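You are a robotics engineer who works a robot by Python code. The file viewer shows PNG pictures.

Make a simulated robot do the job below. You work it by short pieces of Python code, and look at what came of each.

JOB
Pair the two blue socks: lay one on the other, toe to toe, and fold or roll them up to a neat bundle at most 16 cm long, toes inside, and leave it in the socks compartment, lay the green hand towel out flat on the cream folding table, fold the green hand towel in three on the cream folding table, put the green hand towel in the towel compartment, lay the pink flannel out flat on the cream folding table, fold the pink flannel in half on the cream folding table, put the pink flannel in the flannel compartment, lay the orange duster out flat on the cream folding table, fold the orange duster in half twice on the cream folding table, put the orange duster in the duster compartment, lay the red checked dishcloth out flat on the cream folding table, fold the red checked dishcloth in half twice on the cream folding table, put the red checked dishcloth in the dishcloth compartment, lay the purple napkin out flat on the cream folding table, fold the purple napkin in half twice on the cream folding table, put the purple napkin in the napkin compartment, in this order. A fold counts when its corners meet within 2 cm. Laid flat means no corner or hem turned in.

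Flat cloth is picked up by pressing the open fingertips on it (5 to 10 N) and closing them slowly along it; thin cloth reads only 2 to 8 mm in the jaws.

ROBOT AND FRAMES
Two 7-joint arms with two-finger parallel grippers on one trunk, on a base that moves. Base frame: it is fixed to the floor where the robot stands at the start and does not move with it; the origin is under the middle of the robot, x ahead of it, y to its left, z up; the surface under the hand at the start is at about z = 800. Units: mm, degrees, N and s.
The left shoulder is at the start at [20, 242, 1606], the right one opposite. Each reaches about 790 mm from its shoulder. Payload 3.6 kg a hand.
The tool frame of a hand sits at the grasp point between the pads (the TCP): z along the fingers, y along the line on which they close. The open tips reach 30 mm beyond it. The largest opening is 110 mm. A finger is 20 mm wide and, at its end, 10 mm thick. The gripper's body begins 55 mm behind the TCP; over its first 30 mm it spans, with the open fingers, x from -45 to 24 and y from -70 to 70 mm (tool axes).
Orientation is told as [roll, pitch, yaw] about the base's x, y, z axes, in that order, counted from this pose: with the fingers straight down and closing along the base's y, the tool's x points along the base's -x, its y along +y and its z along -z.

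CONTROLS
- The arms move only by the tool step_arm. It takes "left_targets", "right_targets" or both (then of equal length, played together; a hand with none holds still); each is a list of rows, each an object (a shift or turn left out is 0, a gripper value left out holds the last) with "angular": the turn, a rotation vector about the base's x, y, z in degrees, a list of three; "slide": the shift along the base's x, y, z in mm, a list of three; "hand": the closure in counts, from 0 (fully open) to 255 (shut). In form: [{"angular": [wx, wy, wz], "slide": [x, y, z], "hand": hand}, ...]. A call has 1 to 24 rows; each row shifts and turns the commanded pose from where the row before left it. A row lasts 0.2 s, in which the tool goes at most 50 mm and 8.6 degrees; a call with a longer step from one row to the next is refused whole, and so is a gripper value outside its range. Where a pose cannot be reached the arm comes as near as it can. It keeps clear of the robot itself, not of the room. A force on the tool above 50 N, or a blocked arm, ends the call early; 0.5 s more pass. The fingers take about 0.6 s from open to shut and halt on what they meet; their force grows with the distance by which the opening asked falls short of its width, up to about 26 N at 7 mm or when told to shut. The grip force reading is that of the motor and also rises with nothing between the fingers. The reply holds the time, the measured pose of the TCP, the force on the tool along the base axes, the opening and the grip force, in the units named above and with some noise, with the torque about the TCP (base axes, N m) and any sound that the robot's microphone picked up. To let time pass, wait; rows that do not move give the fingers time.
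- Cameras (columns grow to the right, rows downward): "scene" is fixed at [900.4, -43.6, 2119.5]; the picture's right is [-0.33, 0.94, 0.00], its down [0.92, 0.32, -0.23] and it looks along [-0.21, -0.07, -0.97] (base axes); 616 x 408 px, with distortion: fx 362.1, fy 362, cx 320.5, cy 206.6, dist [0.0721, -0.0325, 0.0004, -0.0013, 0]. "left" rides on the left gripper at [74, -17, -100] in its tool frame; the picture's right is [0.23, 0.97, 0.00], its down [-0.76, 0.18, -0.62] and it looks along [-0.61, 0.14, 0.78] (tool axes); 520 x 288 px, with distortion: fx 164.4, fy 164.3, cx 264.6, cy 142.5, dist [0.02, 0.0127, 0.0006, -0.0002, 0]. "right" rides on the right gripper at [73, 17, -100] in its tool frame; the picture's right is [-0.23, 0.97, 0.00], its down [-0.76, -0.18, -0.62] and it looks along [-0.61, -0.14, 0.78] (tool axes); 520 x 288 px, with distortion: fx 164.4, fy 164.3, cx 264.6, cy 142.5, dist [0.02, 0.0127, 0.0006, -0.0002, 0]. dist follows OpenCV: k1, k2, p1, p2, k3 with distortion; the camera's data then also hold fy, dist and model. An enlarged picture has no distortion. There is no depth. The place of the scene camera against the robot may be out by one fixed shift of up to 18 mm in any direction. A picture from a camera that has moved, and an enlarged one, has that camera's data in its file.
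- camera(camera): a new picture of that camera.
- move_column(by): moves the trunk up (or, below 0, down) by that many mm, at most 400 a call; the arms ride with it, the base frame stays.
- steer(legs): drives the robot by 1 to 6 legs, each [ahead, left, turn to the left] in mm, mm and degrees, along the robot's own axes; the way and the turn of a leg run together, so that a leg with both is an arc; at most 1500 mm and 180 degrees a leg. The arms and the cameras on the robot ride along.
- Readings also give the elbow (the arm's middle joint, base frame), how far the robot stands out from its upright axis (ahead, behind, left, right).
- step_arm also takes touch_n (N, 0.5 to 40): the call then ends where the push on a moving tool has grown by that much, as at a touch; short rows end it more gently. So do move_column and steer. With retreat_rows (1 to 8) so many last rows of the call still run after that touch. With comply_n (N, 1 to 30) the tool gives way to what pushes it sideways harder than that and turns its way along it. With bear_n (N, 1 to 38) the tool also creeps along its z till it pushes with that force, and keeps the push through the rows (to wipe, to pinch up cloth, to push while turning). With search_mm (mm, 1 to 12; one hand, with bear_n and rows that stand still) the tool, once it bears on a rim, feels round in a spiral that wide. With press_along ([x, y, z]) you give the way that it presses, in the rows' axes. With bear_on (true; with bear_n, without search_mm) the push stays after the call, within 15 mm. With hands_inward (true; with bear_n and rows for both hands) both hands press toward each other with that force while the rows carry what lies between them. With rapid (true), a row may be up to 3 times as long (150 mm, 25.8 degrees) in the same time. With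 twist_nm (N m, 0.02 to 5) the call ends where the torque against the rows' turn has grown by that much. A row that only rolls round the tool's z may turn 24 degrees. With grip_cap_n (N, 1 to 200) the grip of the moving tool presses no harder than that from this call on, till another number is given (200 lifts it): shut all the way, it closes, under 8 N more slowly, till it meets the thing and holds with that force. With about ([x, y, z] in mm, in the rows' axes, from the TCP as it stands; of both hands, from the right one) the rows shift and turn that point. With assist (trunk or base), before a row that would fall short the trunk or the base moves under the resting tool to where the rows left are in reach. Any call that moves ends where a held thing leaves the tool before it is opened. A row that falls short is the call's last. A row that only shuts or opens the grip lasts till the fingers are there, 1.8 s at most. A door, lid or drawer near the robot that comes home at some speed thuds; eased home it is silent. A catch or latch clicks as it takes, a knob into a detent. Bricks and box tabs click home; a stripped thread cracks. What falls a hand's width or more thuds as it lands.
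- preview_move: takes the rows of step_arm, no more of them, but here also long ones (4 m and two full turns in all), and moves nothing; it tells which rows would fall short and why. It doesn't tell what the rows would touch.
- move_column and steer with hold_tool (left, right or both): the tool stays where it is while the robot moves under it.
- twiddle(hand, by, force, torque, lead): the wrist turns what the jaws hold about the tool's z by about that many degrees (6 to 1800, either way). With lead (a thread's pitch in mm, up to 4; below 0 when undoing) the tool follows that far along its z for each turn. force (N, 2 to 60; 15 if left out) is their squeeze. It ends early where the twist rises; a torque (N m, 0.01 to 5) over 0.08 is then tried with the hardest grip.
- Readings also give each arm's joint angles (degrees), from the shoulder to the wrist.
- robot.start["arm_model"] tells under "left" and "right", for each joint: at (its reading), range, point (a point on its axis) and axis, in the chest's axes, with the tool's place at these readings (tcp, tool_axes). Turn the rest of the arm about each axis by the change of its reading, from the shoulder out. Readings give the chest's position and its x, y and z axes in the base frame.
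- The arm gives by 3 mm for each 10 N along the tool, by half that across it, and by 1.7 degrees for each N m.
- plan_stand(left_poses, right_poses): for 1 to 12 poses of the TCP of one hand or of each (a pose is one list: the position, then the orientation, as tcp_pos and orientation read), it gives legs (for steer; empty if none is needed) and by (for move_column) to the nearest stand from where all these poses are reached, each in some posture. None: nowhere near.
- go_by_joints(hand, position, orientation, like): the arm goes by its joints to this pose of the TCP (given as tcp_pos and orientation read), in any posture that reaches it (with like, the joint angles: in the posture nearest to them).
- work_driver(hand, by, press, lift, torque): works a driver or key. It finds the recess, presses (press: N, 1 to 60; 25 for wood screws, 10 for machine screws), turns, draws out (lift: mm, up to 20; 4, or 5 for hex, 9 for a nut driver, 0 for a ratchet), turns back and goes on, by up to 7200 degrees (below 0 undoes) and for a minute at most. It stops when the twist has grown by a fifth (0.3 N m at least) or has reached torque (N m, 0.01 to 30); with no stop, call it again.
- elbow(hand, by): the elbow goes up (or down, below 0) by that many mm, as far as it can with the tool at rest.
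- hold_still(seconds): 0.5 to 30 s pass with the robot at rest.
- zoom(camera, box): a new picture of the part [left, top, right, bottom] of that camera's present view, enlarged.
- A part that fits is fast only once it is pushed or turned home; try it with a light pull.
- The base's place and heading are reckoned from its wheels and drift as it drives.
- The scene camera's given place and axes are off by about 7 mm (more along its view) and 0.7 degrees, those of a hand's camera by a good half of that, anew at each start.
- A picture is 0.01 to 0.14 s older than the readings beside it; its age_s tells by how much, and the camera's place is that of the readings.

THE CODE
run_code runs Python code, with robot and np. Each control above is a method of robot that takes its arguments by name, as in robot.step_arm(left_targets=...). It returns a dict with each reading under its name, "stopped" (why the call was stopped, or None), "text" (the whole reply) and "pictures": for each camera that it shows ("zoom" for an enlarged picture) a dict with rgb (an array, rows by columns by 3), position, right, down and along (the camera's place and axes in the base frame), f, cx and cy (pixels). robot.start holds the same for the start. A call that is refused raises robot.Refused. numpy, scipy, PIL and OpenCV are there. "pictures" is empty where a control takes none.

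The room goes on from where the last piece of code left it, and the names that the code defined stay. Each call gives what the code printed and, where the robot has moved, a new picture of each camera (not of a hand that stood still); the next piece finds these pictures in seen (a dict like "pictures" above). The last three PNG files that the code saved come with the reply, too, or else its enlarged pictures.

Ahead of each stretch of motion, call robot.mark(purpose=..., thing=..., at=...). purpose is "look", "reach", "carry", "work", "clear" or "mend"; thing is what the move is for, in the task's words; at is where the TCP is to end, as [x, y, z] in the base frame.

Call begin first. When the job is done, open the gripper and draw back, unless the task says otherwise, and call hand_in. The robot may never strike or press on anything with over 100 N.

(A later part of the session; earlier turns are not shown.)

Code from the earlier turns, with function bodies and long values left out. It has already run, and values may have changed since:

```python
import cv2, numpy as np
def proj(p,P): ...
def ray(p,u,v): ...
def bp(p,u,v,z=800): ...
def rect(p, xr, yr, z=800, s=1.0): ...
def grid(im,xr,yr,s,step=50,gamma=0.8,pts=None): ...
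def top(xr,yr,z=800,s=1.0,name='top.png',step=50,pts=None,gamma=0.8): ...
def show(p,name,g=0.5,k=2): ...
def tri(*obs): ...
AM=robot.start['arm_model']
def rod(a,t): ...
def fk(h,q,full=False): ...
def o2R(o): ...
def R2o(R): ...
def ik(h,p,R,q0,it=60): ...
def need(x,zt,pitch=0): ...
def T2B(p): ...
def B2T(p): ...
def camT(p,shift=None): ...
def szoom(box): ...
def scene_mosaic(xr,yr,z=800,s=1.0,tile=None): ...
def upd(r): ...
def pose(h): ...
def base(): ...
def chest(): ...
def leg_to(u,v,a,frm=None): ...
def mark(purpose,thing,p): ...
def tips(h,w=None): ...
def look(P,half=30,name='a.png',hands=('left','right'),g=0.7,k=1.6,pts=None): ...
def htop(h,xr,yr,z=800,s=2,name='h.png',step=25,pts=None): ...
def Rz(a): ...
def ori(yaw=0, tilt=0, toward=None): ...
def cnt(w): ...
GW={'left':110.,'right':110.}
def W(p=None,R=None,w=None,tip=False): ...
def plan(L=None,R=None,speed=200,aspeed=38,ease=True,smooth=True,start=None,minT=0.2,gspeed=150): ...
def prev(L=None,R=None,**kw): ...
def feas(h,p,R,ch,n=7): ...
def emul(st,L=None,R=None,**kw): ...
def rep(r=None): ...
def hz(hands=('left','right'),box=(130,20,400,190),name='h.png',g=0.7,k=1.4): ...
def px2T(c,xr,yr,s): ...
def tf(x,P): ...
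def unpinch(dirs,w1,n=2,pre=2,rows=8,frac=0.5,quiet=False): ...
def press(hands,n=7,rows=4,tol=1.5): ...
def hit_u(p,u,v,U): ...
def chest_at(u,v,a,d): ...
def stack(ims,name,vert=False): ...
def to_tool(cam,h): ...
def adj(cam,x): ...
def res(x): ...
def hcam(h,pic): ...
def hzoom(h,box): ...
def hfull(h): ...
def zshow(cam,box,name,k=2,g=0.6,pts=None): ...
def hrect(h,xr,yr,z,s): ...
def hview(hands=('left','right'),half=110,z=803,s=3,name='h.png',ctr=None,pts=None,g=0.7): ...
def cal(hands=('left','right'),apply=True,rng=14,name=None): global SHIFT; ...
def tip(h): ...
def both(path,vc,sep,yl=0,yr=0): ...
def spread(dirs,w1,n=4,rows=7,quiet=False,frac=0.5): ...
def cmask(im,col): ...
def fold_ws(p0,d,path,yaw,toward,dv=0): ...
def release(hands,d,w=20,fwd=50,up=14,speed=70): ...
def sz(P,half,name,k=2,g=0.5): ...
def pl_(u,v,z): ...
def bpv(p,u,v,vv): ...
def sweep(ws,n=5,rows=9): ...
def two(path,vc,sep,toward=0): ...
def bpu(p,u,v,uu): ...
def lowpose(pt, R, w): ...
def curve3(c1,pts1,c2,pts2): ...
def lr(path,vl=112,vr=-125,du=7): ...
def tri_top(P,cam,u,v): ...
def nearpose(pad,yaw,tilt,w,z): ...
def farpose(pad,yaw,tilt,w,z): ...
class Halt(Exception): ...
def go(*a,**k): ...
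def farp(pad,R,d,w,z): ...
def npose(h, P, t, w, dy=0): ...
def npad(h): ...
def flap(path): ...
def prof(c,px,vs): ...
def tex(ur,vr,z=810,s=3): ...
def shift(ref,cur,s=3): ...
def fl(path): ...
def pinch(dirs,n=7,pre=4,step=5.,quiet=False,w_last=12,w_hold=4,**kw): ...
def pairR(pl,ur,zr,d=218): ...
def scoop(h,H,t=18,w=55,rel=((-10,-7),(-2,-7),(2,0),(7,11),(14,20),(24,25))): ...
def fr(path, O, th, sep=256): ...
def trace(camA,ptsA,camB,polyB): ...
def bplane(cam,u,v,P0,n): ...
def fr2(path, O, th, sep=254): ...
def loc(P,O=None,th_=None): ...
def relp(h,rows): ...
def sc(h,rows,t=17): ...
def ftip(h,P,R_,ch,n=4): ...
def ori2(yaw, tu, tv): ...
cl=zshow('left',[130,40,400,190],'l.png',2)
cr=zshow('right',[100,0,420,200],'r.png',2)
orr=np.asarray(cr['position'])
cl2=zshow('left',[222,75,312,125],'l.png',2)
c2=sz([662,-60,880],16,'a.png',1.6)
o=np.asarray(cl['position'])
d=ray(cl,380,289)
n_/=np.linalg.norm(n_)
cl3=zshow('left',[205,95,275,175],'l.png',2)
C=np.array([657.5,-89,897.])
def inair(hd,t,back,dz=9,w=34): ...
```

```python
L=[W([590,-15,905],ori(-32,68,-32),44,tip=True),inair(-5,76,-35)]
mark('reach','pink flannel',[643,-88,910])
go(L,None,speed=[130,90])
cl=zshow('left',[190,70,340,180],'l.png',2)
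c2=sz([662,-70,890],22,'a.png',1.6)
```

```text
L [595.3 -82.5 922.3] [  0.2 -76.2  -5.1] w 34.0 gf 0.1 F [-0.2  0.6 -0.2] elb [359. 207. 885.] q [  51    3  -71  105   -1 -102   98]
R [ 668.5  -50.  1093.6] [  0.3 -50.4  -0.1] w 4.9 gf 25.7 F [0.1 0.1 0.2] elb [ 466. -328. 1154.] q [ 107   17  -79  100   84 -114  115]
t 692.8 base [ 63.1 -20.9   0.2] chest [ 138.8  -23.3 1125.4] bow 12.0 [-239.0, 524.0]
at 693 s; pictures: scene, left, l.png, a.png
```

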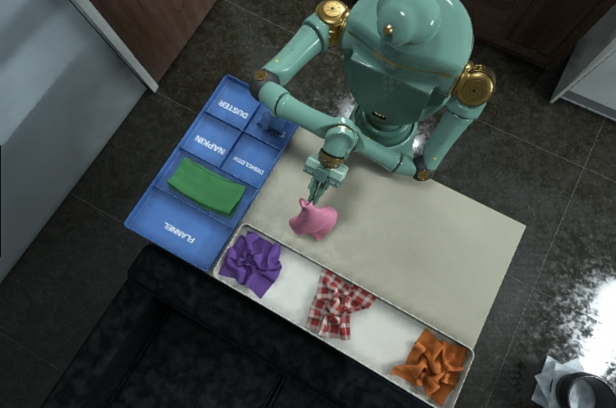

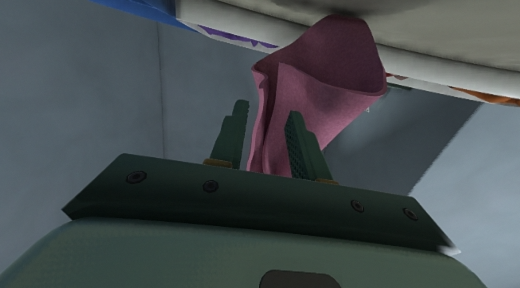

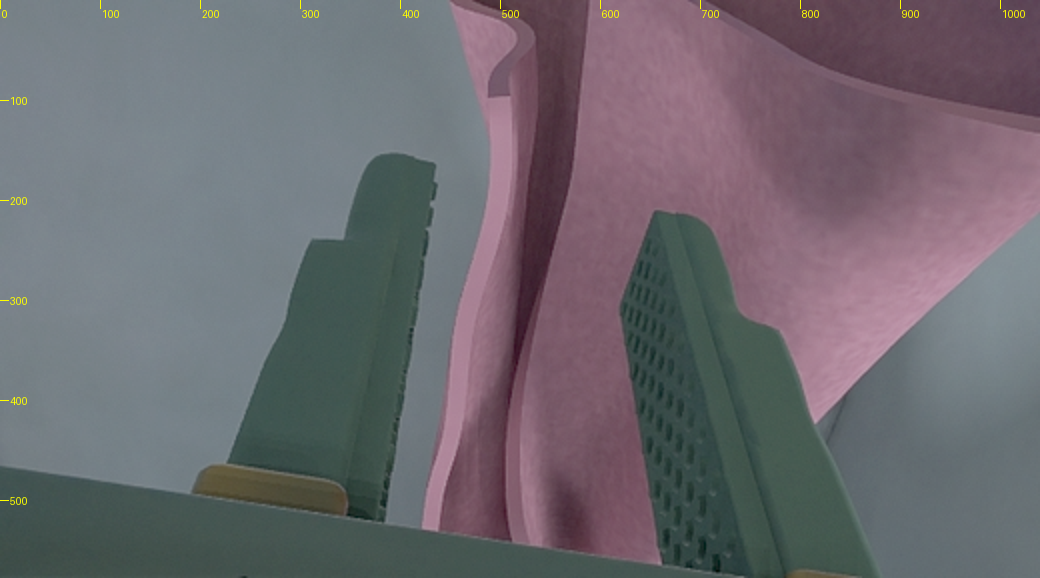

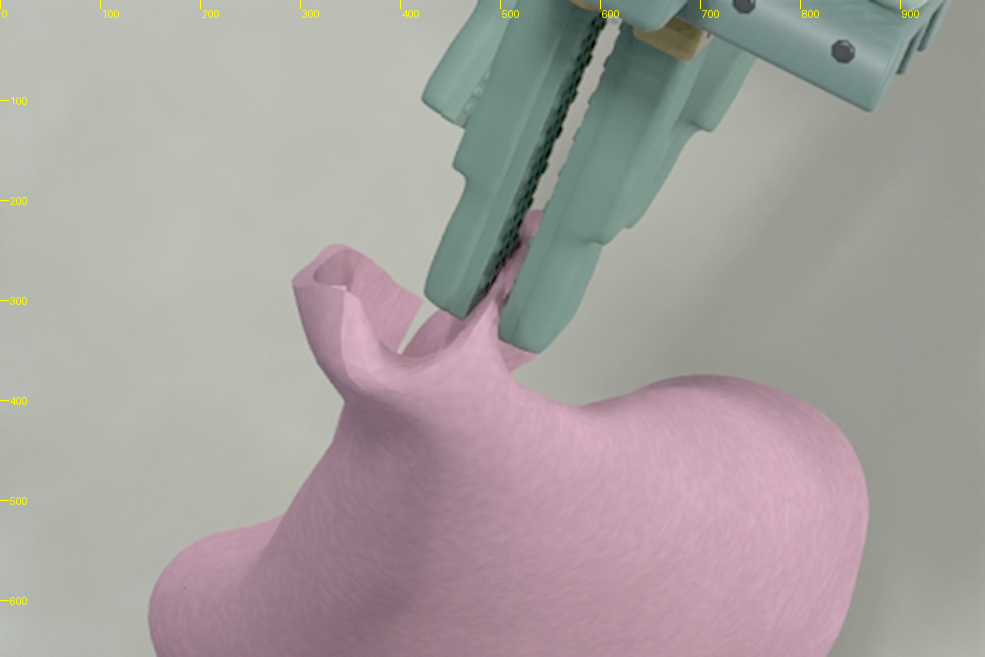

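```python
print('right flap corner',tri((cl,499,97),(c2,422,300)))
clf=zshow('left',[230,30,330,110],'l.png',2)
print(trace(cl,[(499,97),(500,150),(490,220),(468,300),(455,400),(432,520)],cl3,[(430,130),(432,300),(436,400),(438,525)]).round(1))
print(pose('left')[0],tips('left').mean(1))
```

```text
right flap corner (array([662.8, -90.8, 897.4]), array([4.4, 4.4]))
[[657.8 -95.  897.8   0.4]
 [658.6 -92.8 907.4   0.3]
 [660.8 -91.8 921.6   0.5]
 [666.  -92.9 941.7   0.2]
 [671.1 -91.2 968.6   0. ]
 [671.5 -90.1 995.8  12.4]]
[595.3 -82.5 922.3] [[ 622.5 -106.9  915.1]
 [ 626.2  -63.   915.2]]
at 693 s; pictures: l.png
```

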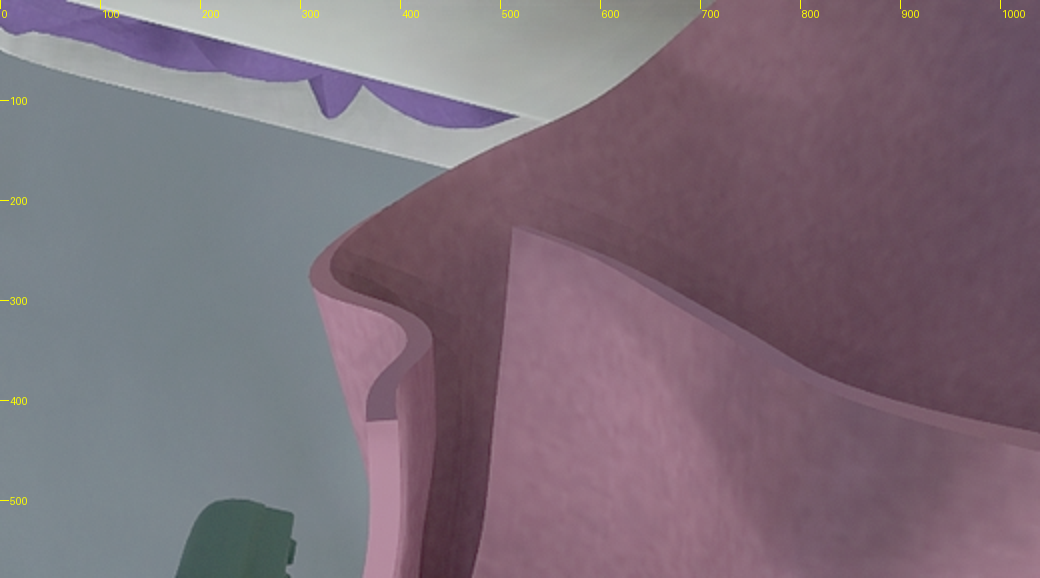

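```python
print('left flap corner',tri((clf,514,228),(cl2,263,341)))
C=np.array([658,-93,898.])
mark('reach','pink flannel',[646,-92,912])
go([inair(-3,77,-8,10,26),inair(-3,77,17,10,22)],None,speed=[70,45])
cl=zshow('left',[225,70,325,150],'l.png',2)
```

```text
left flap corner (array([680.2, -82.6, 871.7]), array([2., 2.]))
L [644.8 -91.6 911.3] [  0.2 -76.6  -3.3] w 21.9 gf 0.1 F [-0.3 -0.2 -0.2] elb [378. 193. 902.] q [ 56   0 -71  92  -2 -94 100]
R [ 668.6  -50.1 1093.5] [  0.3 -50.3  -0.1] w 4.9 gf 26.0 F [ 1.   0.3 -0.3] elb [ 466. -328. 1154.] q [ 107   17  -79  100   84 -114  115]
t 694.6 base [ 63.1 -20.9   0.2] chest [ 138.7  -23.4 1125.9] bow 12.0 [-239.0, 524.0]
at 695 s; pictures: scene, left, l.png
```

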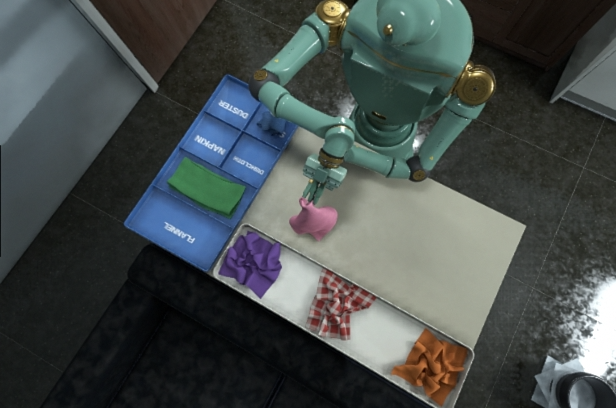

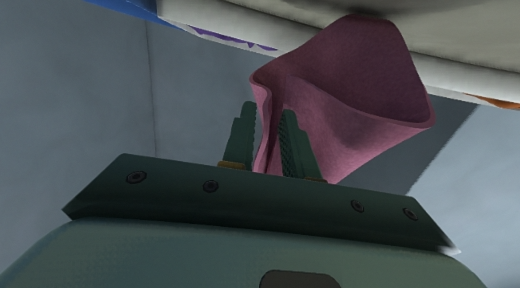

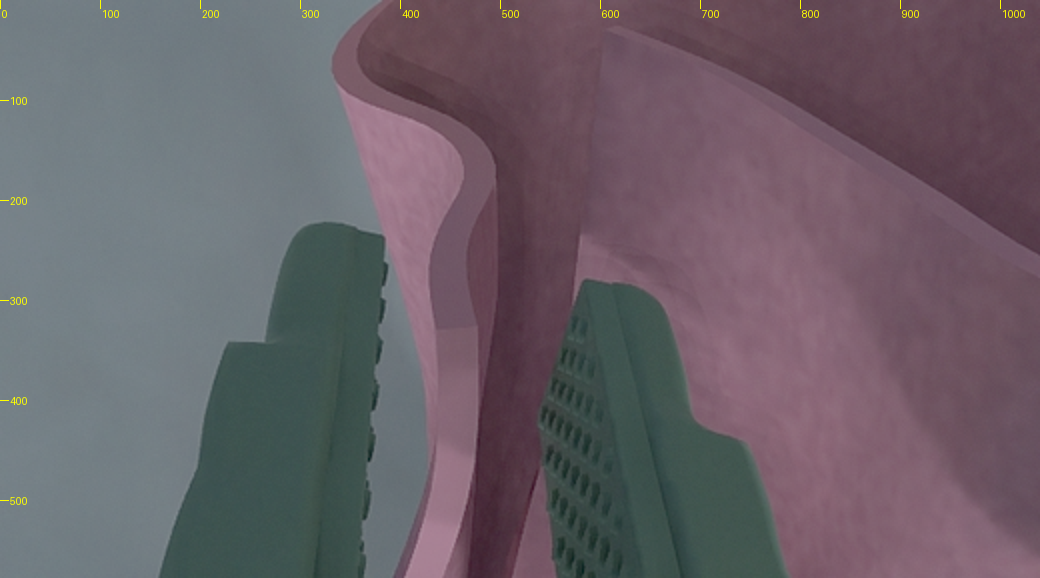

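```python
mark('work','pink flannel',[645,-92,911])
r=upd(robot.step_arm(left_targets=[{'hand':255}]));GW['left']=0;rep(r)
cl=zshow('left',[225,70,325,150],'l.png',2)
print(np.linalg.norm(tip('left')-tip('right')))
```

```text
L [644.6 -93.7 910.1] [  0.2 -76.6  -3.3] w 3.3 gf 26.1 F [ 0.  -0.1  0.7] elb [381. 189. 902.] q [ 56   0 -71  92  -2 -94 100]
R [ 668.6  -50.1 1093.6] [  0.3 -50.3  -0.1] w 4.9 gf 26.4 F [ 0.3  0.5 -0.5] elb [ 466. -328. 1154.] q [ 107   17  -79  100   84 -114  115]
t 695.2 base [ 63.1 -20.9   0.2] chest [ 138.7  -23.4 1125.9] bow 12.0 [-239.0, 524.0]
178.09393683527856
at 695 s; pictures: scene, left, l.png
```

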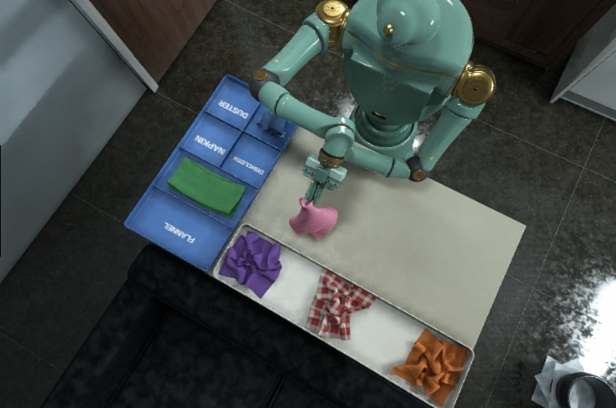

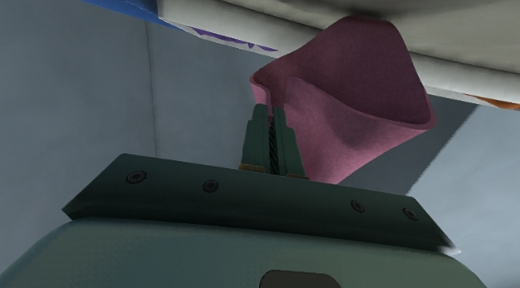

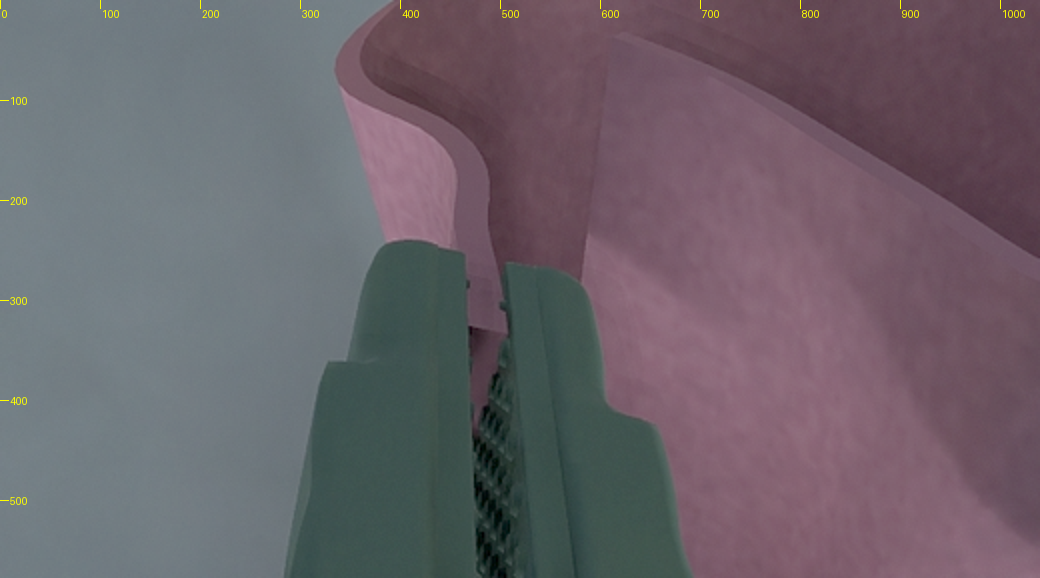

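```python
print(np.array(AM['right']['range']).round(),np.array(AM['left']['range']).round())
for yaw in (-110,-125,-140,-155,-170):
    for tu,tv in [(20,0),(20,20),(30,-10),(0,20)]:
        R=[W([700,-55,1060],ori2(yaw/2,35,tv/2),tip=True),W([720,-60,1045],ori2(yaw,tu,tv),tip=True)]
        try: N,t=prev(None,R)
        except Exception as ex: t=str(ex)
        print(yaw,tu,tv,t[:150].replace('\n',' '))
```

```text
[[ -66.  170.]
 [ -23.  147.]
 [-147.  147.]
 [   2.  144.]
 [-164.  164.]
 [-164.  164.]
 [-172.  172.]] [[ -66.  170.]
 [ -23.  147.]
 [-147.  147.]
 [   2.  144.]
 [-164.  164.]
 [-164.  164.]
 [-172.  172.]]
-110 20 0 every row is in reach
-110 20 20 every row is in reach
-110 30 -10 right hand would fall short: row 15, 16 (row 15: joint 3, 7 at its end (1 is at the shoulder); short by 3.0 mm and 6.0 degrees; another posture of the
-110 0 20 every row is in reach
-125 20 0 right hand would fall short: row 17 (row 17: joint 3, 7 at its end (1 is at the shoulder); short by 3.0 mm and 6.0 degrees; another posture of the arm
-125 20 20 every row is in reach
-125 30 -10 right hand would fall short: row 15, 16, 17, 18 (row 15: joint 3, 7 at its end (1 is at the shoulder); short by 4.0 mm and 8.0 degrees; another postur
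-125 0 20 right hand would fall short: row 19, 20, 21 (row 19: joint 5, 7 at its end (1 is at the shoulder); short by 3.0 mm and 5.0 degrees; another posture of
-140 20 0 right hand would fall short: row 16, 17, 18, 19 (row 16: joint 3, 7 at its end (1 is at the shoulder); short by 3.0 mm and 7.0 degrees; another postur
-140 20 20 right hand would fall short: row 19, 20, 21 (row 19: joint 5, 7 at its end (1 is at the shoulder); short by 2.0 mm and 6.0 degrees; another posture of
-140 30 -10 right hand would fall short: row 15, 16, 17, 18, 19, 20 (row 15: joint 3, 7 at its end (1 is at the shoulder); short by 3.0 mm and 7.0 degrees; anothe
-140 0 20 right hand would fall short: row 18, 19, 20, 21, 22 (row 18: joint 5, 7 at its end (1 is at the shoulder); short by 2.0 mm and 5.0 degrees; another po
-155 20 0 right hand would fall short: row 16, 17, 18, 19, 20, 21 (row 16: joint 3, 7 at its end (1 is at the shoulder); short by 2.0 mm and 6.0 degrees; anothe
-155 20 20 right hand would fall short: row 19, 20, 21, 22, 23 (row 19: joint 3, 5, 7 at its end (1 is at the shoulder); short by 2.0 mm and 8.0 degrees; another
-155 30 -10 right hand would fall short: row 15, 16, 17, 18, 19, 20, 21, 22 (row 15: joint 3, 7 at its end (1 is at the shoulder); short by 2.0 mm and 7.0 degrees
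-155 0 20 right hand would fall short: row 18, 19, 20, 21, 22, 23, 24 (row 18: joint 5, 7 at its end (1 is at the shoulder); short by 2.0 mm and 5.0 degrees; an
-170 20 0 right hand would fall short: row 15, 16, 17, 18, 19, 20, 21, 22, 23 (row 15: joint 3, 7 at its end (1 is at the shoulder); short by 2.0 mm and 5.0 deg
-170 20 20 right hand would fall short: row 9, 10, 11, 12, 13 (row 9: joint 3, 7 at its end (1 is at the shoulder); short by 2.0 mm and 8.0 degrees; another post
-170 30 -10 right hand would fall short: row 15, 16, 17, 18, 19, 20, 21, 22, 23, 24 (row 15: joint 3, 7 at its end (1 is at the shoulder); short by 2.0 mm and 7.0
-170 0 20 right hand would fall short: row 9, 10, 11, 12, 13 (row 9: joint 3, 5, 7 at its end (1 is at the shoulder); short by 1.0 mm and 5.0 degrees; another p
at 695 s; pictures: scene
```

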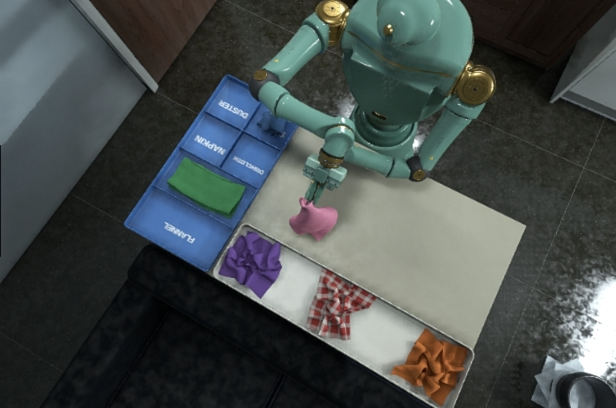

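```python
R=[W([700,-80,1072],ori2(-50,36,8),tip=True),W([712,-130,1065],ori2(-95,26,14),tip=True),W([718,-175,1060],ori2(-116,20,16),tip=True)]
L=[W([620,-115,950],ori2(-2,58,-18),tip=True),W([555,-150,1015],ori2(0,25,-28),tip=True),W([526,-178,1060],ori2(0,0,-35),tip=True)]
print(prev(L,R))
R2=[W([718,-170,1020],ori2(-116,20,16),tip=True),W([718,-90,925],ori2(-116,18,12),tip=True),W([718,0,825],ori2(-112,14,8),tip=True)]
L2=[W([526,-170,1020],ori2(0,0,-35),tip=True),W([526,-85,930],ori2(0,0,-35),tip=True),W([526,20,825],ori2(0,0,-33),tip=True)]
print(prev(L[1:]+L2[2:],R[1:]+R2[2:]))
```

```text
(18, 'every row is in reach')
(37, 'every row is in reach')
at 695 s; pictures: scene
```

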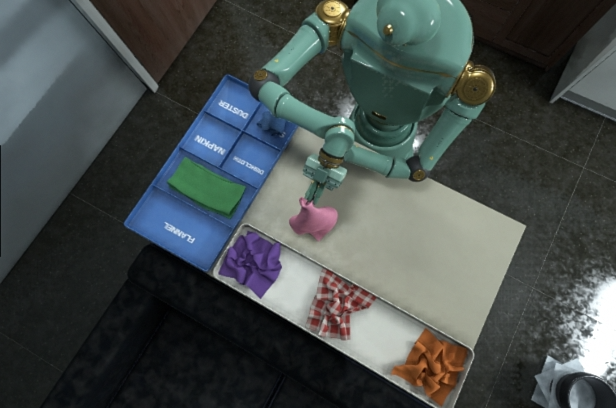

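```python
mark('work','pink flannel',[620,-177,1060])
go(L,R,speed=120)
c=sz([620,-150,930],55,'a.png',1.8)
cl=zshow('left',[0,0,520,288],'l.png',2)
cr=zshow('right',[0,0,520,288],'r.png',2)
```

```text
L [ 525.2 -159.5 1082.9] [-35.1  -0.3   0.3] w 2.7 gf 26.3 F [-0.1 -0.4  0. ] elb [ 429.  105. 1018.] q [  76  -18  -33   88  113 -145  133]
R [ 705.8 -182.4 1087.1] [  11.3   22.3 -113.6] w 4.4 gf 25.8 F [ 0.3 -1.1 -0.7] elb [ 403. -389. 1273.] q [ 137   29 -123   77  142  -70  173]
t 699.9 base [ 63.1 -20.9   0.2] chest [ 138.6  -23.4 1126. ] bow 12.0 [-239.0, 524.0]
at 702 s; pictures: scene, right, left, a.png, l.png, r.png
```

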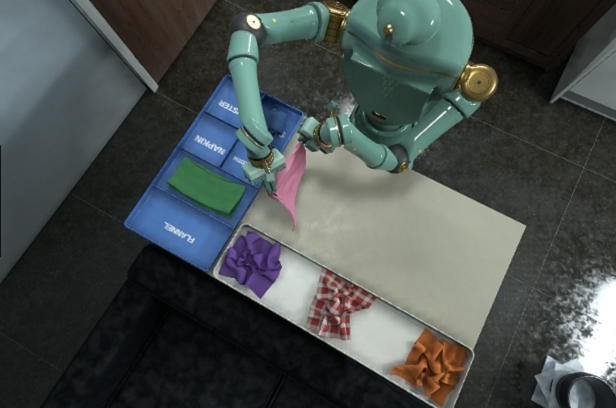

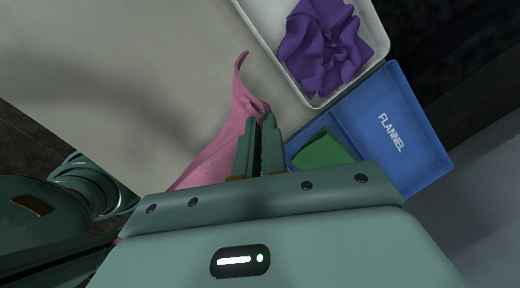

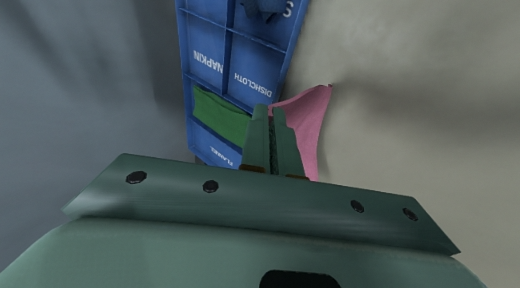

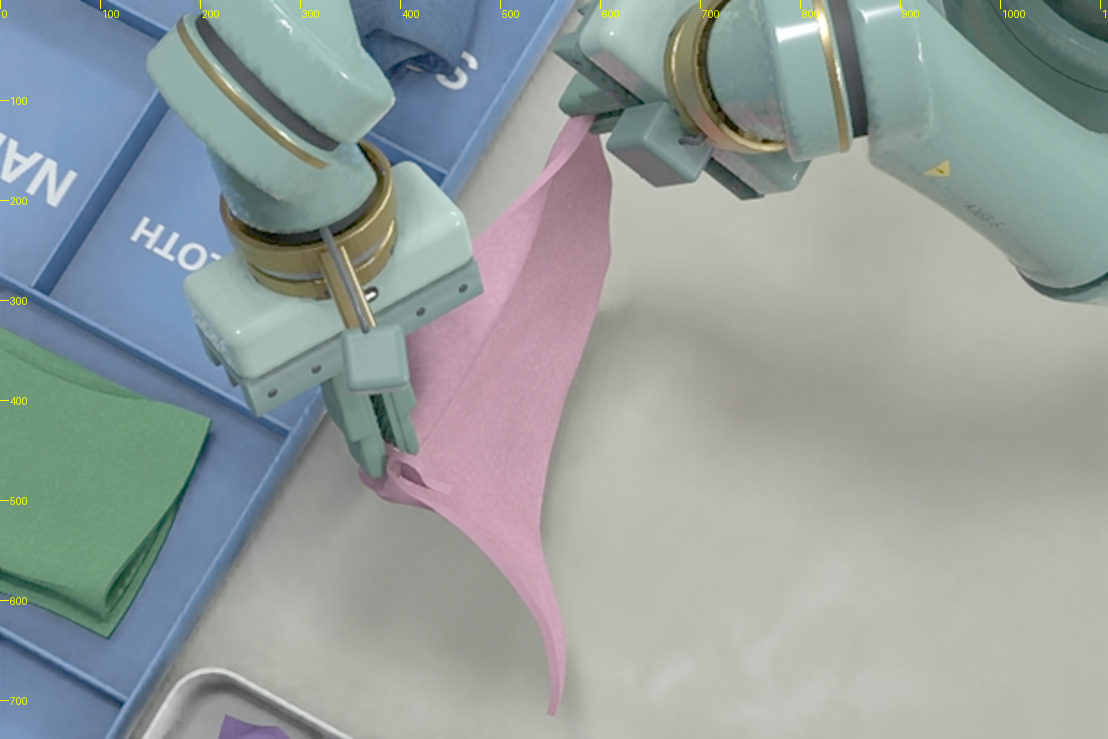

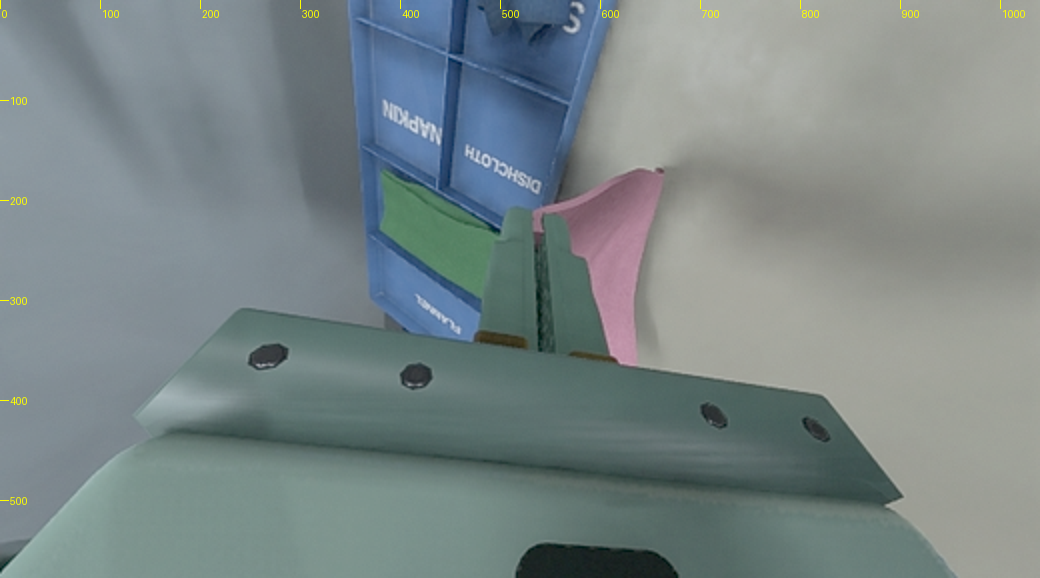

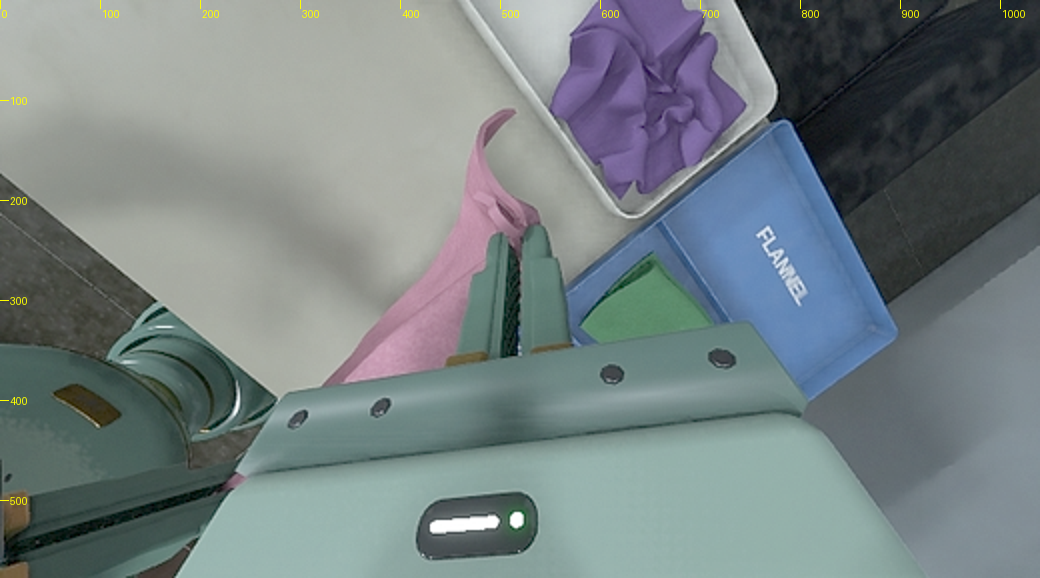

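```python
print('far',tri((c,552,714),(cr,514,112)))
print('near',tri((c,610,258),(cl,661,170)),tri((c,611,190),(cl,661,170)))
print(trace(cr,[(514,112),(485,120),(468,160),(462,215),(440,262),(390,320),(330,380)],c,[(552,714),(563,670),(560,620),(545,560),(541,500),(560,420),(585,340),(610,260)]).round(1))
print(tip('left'),tip('right'))
c2=sz(tip('right'),20,'a.png',1.6)
cr2=zshow('right',[215,70,305,140],'r.png',2)
```

```text
far (array([777.2, -87.1, 858.3]), array([16.6, 16.6]))
near (array([ 531.6, -171.1,  860. ]), array([1.6, 1.6])) (array([ 517.4, -167.8,  924. ]), array([5.7, 5.7]))
[[ 777.2  -87.1  858.3   33.2]
 [ 764.2  -80.3  827.6    4.2]
 [ 726.4  -95.2  795.7    0.2]
 [ 676.8 -135.8  776.3    0.2]
 [ 616.7 -161.3  781.8    0.1]
 [ 538.6 -172.   831.2    0.5]
 [ 570.6 -152.5 1005.    29.2]]
[ 525.5 -176.8 1058.4] [ 715.7 -174.5 1059.9]
at 704 s; pictures: a.png, r.png
```

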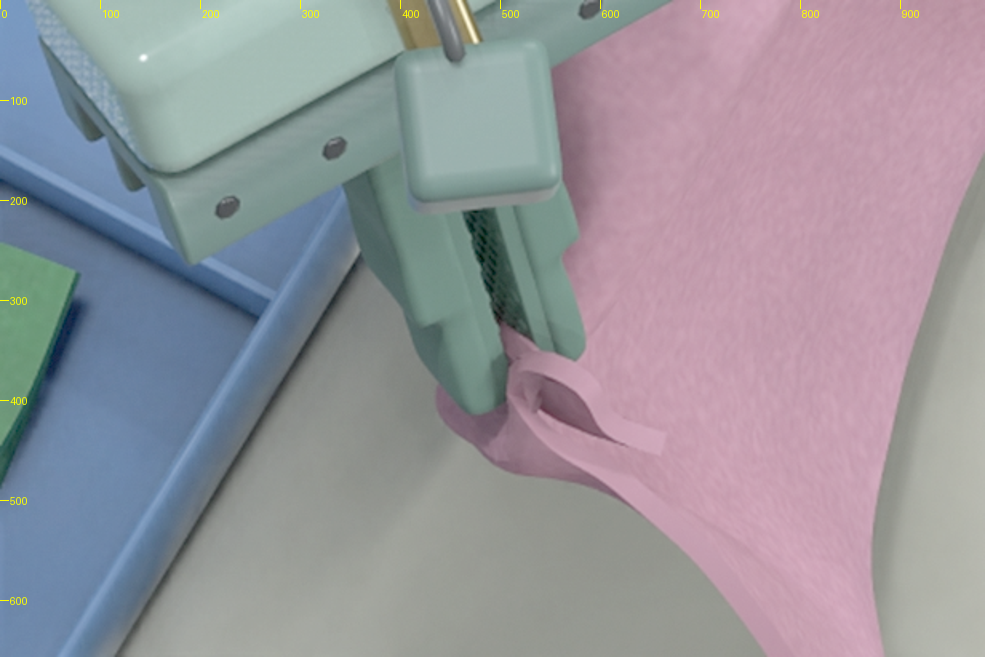

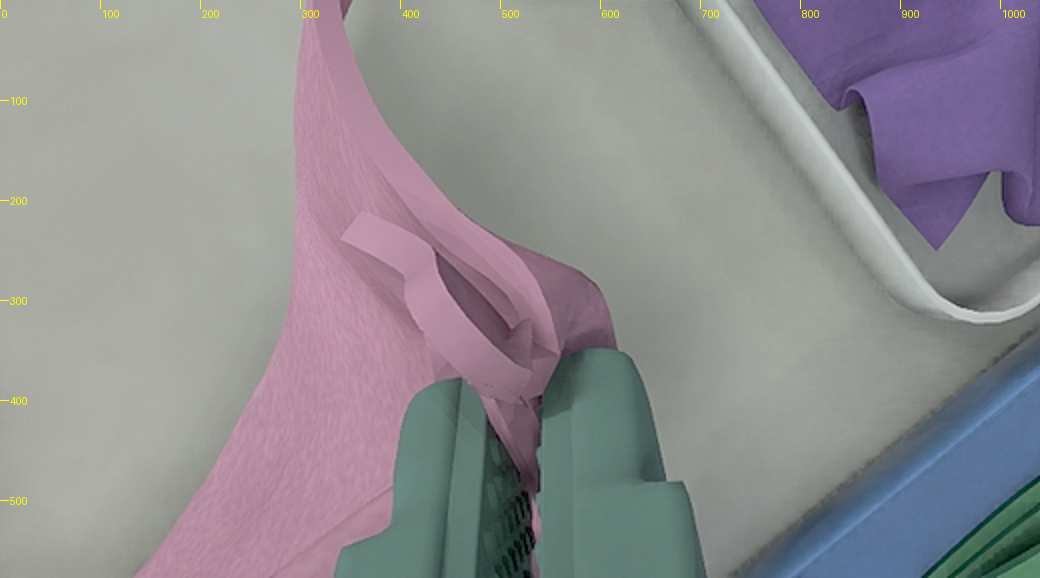

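```python
R=[W([716,-165,1015],ori2(-114,20,16),tip=True),W([714,-110,985],ori2(-114,20,16),tip=True),W([712,-50,950],ori2(-114,19,15),tip=True),W([710,10,890],ori2(-112,17,12),tip=True),W([710,55,835],ori2(-110,14,8),tip=True),W([710,66,815],ori2(-110,12,6),tip=True)]
L=[W([522,-172,1012],ori2(0,0,-35),tip=True),W([520,-120,985],ori2(0,0,-35),tip=True),W([517,-55,950],ori2(0,0,-35),tip=True),W([514,10,890],ori2(0,0,-35),tip=True),W([513,60,838],ori2(0,0,-35),tip=True),W([513,76,820],ori2(0,0,-35),tip=True)]
print(prev(L,R))
c=sz([620,-150,930],55,'a.png',1.8)
cr=zshow('right',[130,20,330,160],'r.png',2)
```

```text
(11, 'every row is in reach')
at 704 s; pictures: scene, a.png, r.png
```

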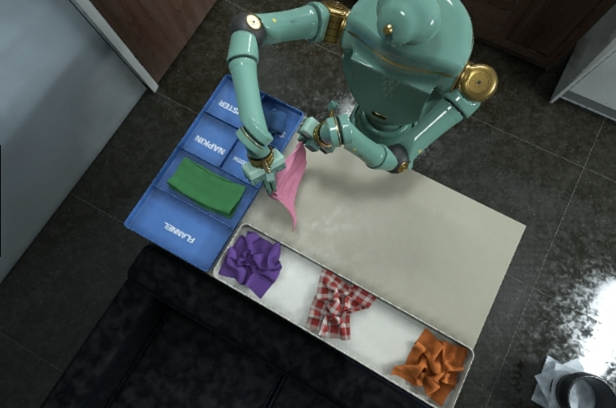

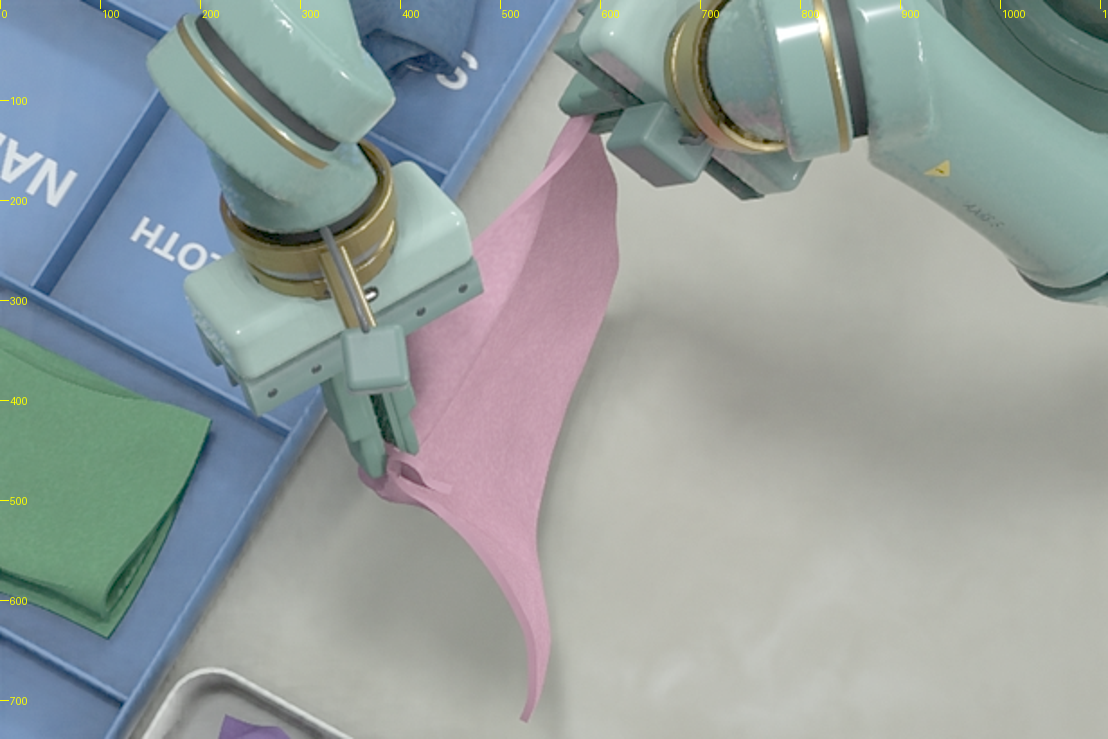

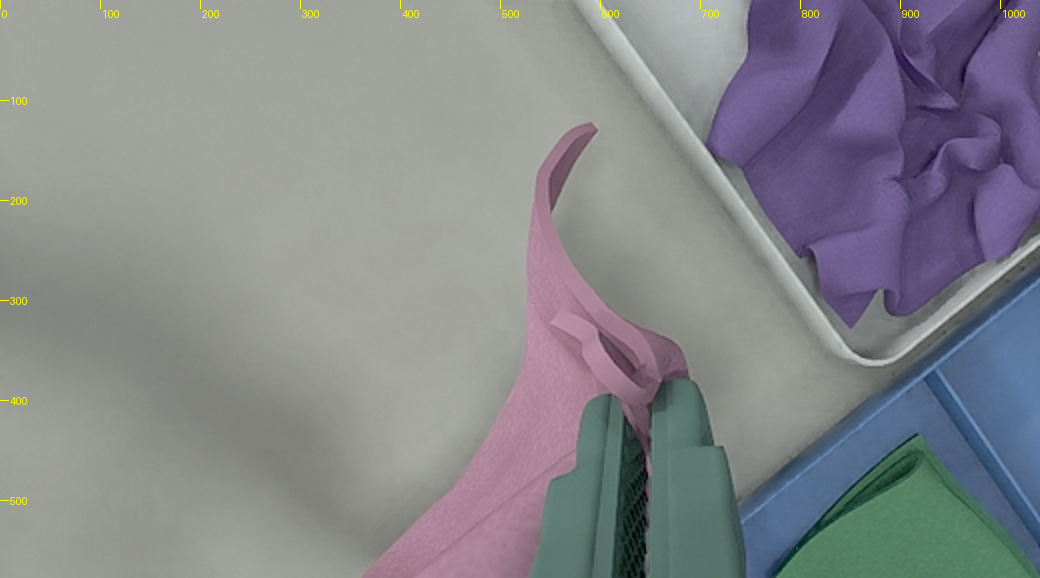

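```python
print(tri((c,525,721),(cr,594,126)))
mark('work','pink flannel',[612,70,817])
go(L[:3],R[:3],speed=[80,110,110])
c=sz([620,-90,880],55,'a.png',1.8)
cl=zshow('left',[130,20,430,200],'l.png',2)
cr=zshow('right',[130,20,430,200],'r.png',2)
```

```text
(array([777.6, -83.2, 873.8]), array([0., 0.]))
L [517.9 -39.8 975.8] [-35.    0.   -0.2] w 2.7 gf 26.6 F [ 0.7 -0.1 -0.5] elb [404. 246. 932.] q [  60    8  -37  110  114 -132  120]
R [703.9 -55.7 977.2] [  11.5   21.  -111.7] w 4.4 gf 26.0 F [-0.   0.2  0.2] elb [ 438. -280. 1261.] q [ 132    6 -137   75  143  -46  174]
t 706.3 base [ 63.1 -21.    0.2] chest [ 137.8  -23.6 1126.5] bow 12.0 [-239.0, 524.0]
at 707 s; pictures: scene, right, left, a.png, l.png, r.png
```

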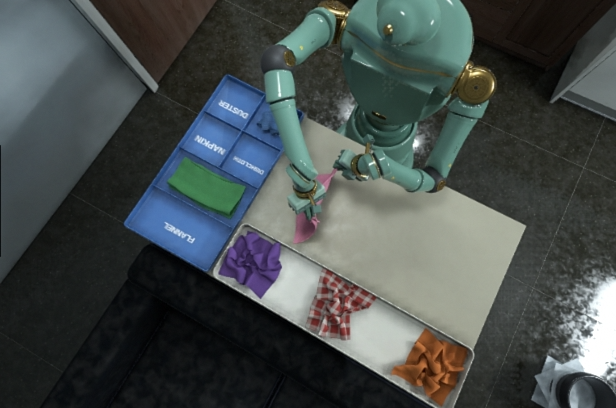

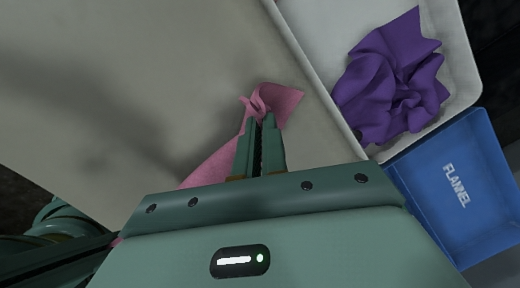

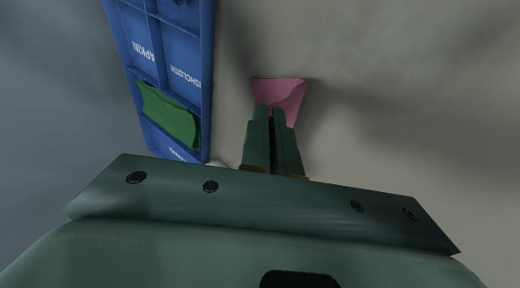

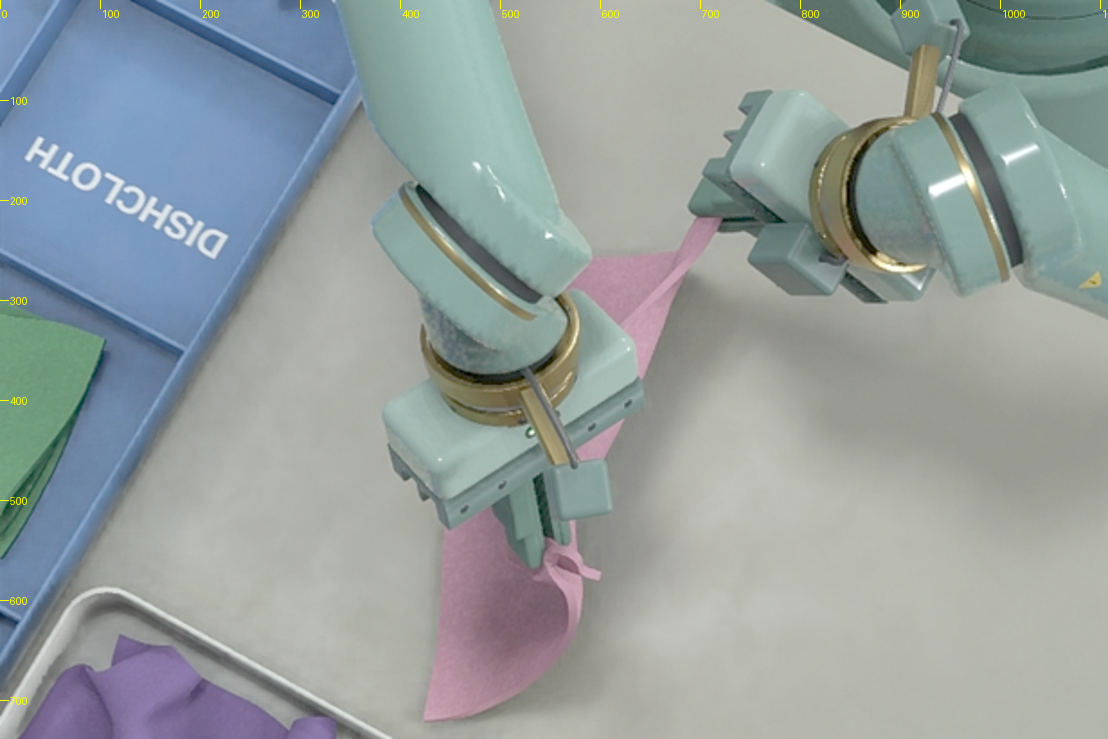

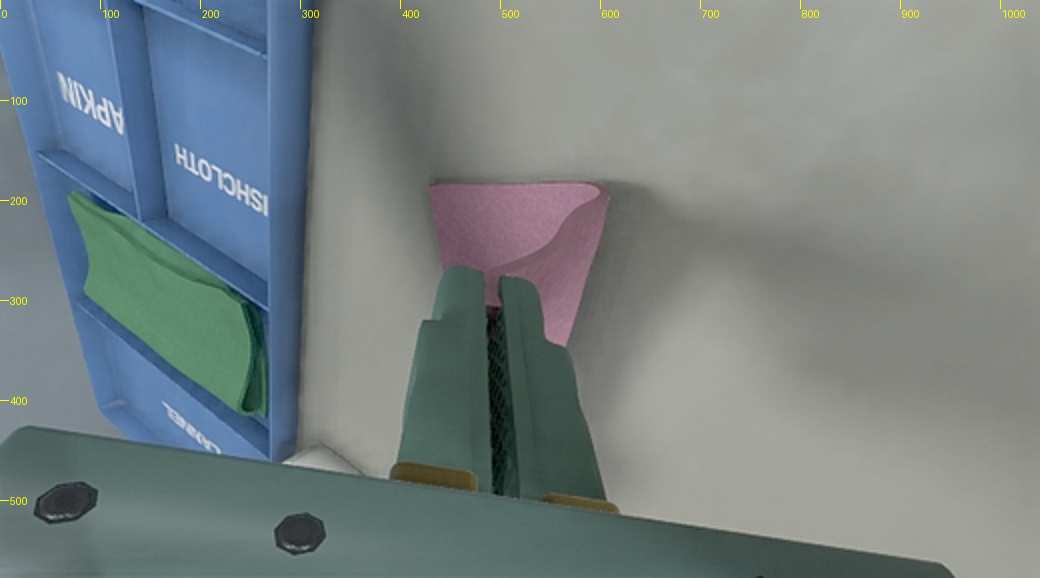

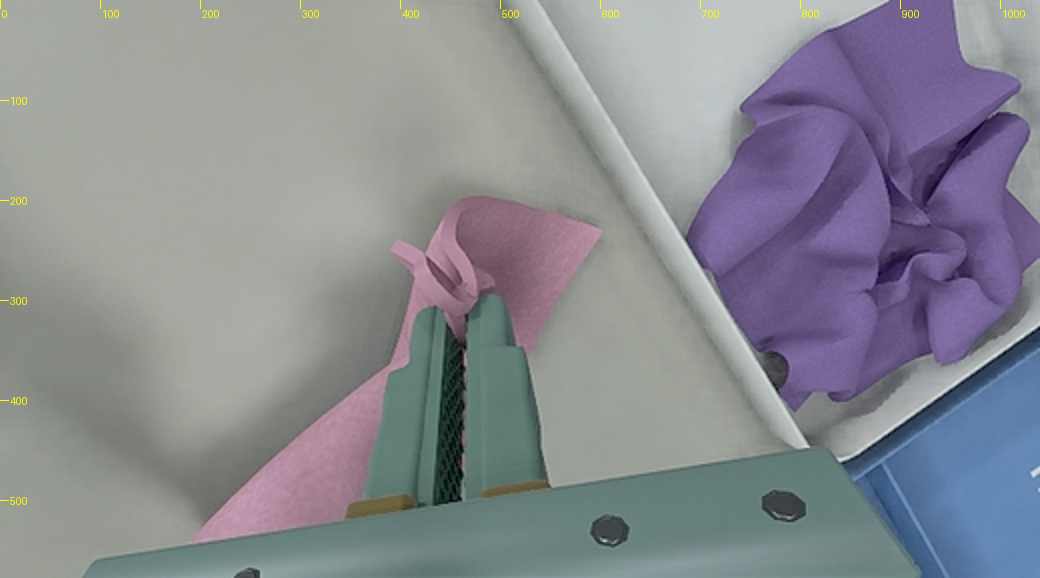

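```python
Cn=bp(cl,430,183,803);Cf=bp(cr,601,231,803);print(Cn.round(1),Cf.round(1),bp(c,425,721,803).round(1),np.linalg.norm(Cn-Cf))
print(bp(cl,590,183,803).round(1))
r=upd(robot.elbow(hand='left',by=150));rep(r)
```

```text
[ 550.2 -184.9  803. ] [800.5 -77.5 803. ] [806.9 -68.8 803. ] 272.3792904358224
[515.9 -91.3 803. ]
L [517.5 -39.8 975.7] [-35.   -0.1  -0.1] w 2.6 gf 26.5 F [ 0.2  0.2 -0.1] elb [ 442.  345. 1084.] q [ 93  29 -78 110 113 -78 101]
R [704.1 -57.6 978.7] [  11.5   21.  -111.6] w 4.4 gf 26.0 F [-1.2 -0.7 -0.3] elb [ 436. -276. 1262.] q [ 133    6 -138   75  146  -46  172]
t 708.0 base [ 63.1 -20.9   0.2] chest [ 138.8  -23.  1125.8] bow 12.0 [-239.0, 524.0]
at 708 s; pictures: scene
```

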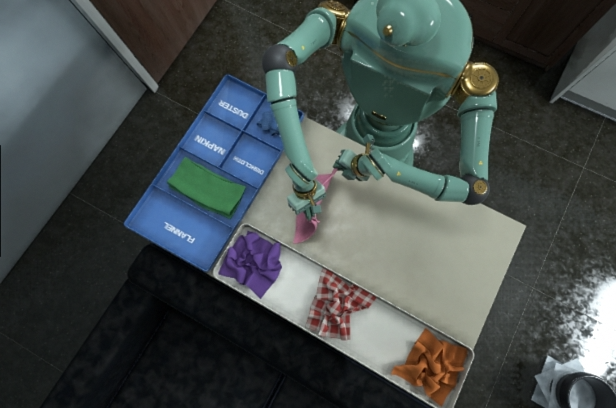

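```python
mark('work','pink flannel',[560,182,817])
r=upd(robot.steer(legs=[[0,0,12]]));rep(r)
def Wb(a,l,z,yaw,tu,tv,w=None):
    # pose given in the robot's own frame (ahead, left)
    b=base();Q=Rz(b[2]);p=np.array([b[0],b[1],0])+Q@np.array([a,l,0.]);p[2]=z
    return W(p,Q@ori2(yaw,tu,tv),w,tip=True)
R=[Wb(648,15,905,-112,18,13),Wb(648,62,850,-110,15,9),Wb(648,84,822,-108,12,6)]
L=[Wb(428,22,905,0,0,-35),Wb(416,76,852,0,0,-35),Wb(412,100,826,0,0,-35)]
print(prev(L,R))
```

```text
L [511.4  57.  974.5] [-35.    0.   11.9] w 2.6 gf 26.2 F [-0.4  0.3 -0.8] elb [ 353.  414. 1082.] q [ 93  29 -77 110 113 -78 101]
R [696.  78. 979.] [ 11.4  21.  -99.9] w 4.4 gf 26.3 F [-0.1  0.7 -0.7] elb [ 484. -189. 1265.] q [ 133    6 -138   75  146  -46  172]
t 709.5 base [ 59.5 -23.3  12.3] chest [ 137.    -7.4 1124.8] bow 12.1 [-238.0, 525.0]
(6, 'every row is in reach')
at 710 s; pictures: scene, right, left
```

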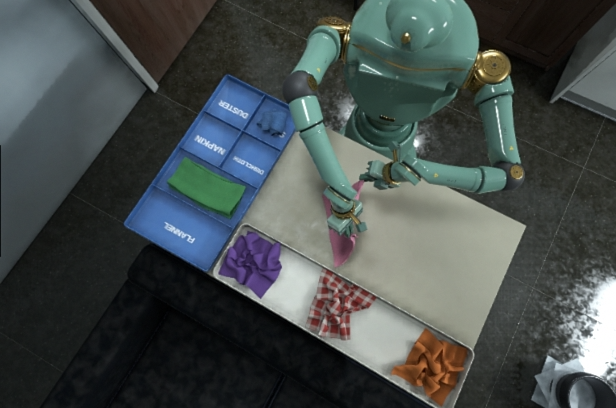

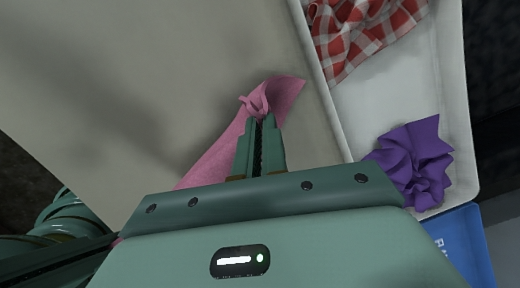

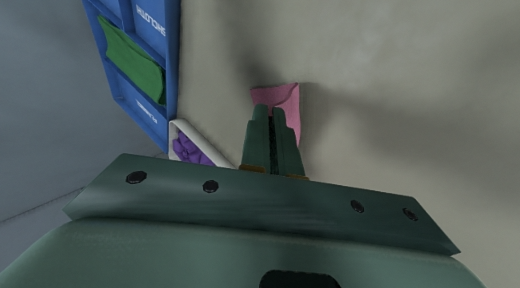

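```python
go(L,R,speed=[100,100,70])
c=top((380,830),(-200,300),804,1.9,'top.png')
cl=zshow('left',[130,20,430,200],'l.png',2)
cr=zshow('right',[130,20,430,200],'r.png',2)
```

```text
L [438.4 179.8 851.1] [-34.8  -0.2  12.2] w 2.6 gf 25.8 F [ 7.2  0.8 -0.8] elb [ 227.  507. 1026.] q [ 72  55 -78 124 102 -66  80]
R [667.4 192.2 852. ] [  9.1   9.2 -95.1] w 5.1 gf 25.7 F [-6.8 -0.4  3.3] elb [ 457.  -53. 1115.] q [ 105  -21 -136   31  148  -68  171]
t 712.8 base [ 59.5 -23.3  12.2] chest [ 136.8   -6.9 1124.7] bow 12.0 [-238.0, 525.0]
at 713 s; pictures: scene, right, left, top.png, l.png, r.png
```

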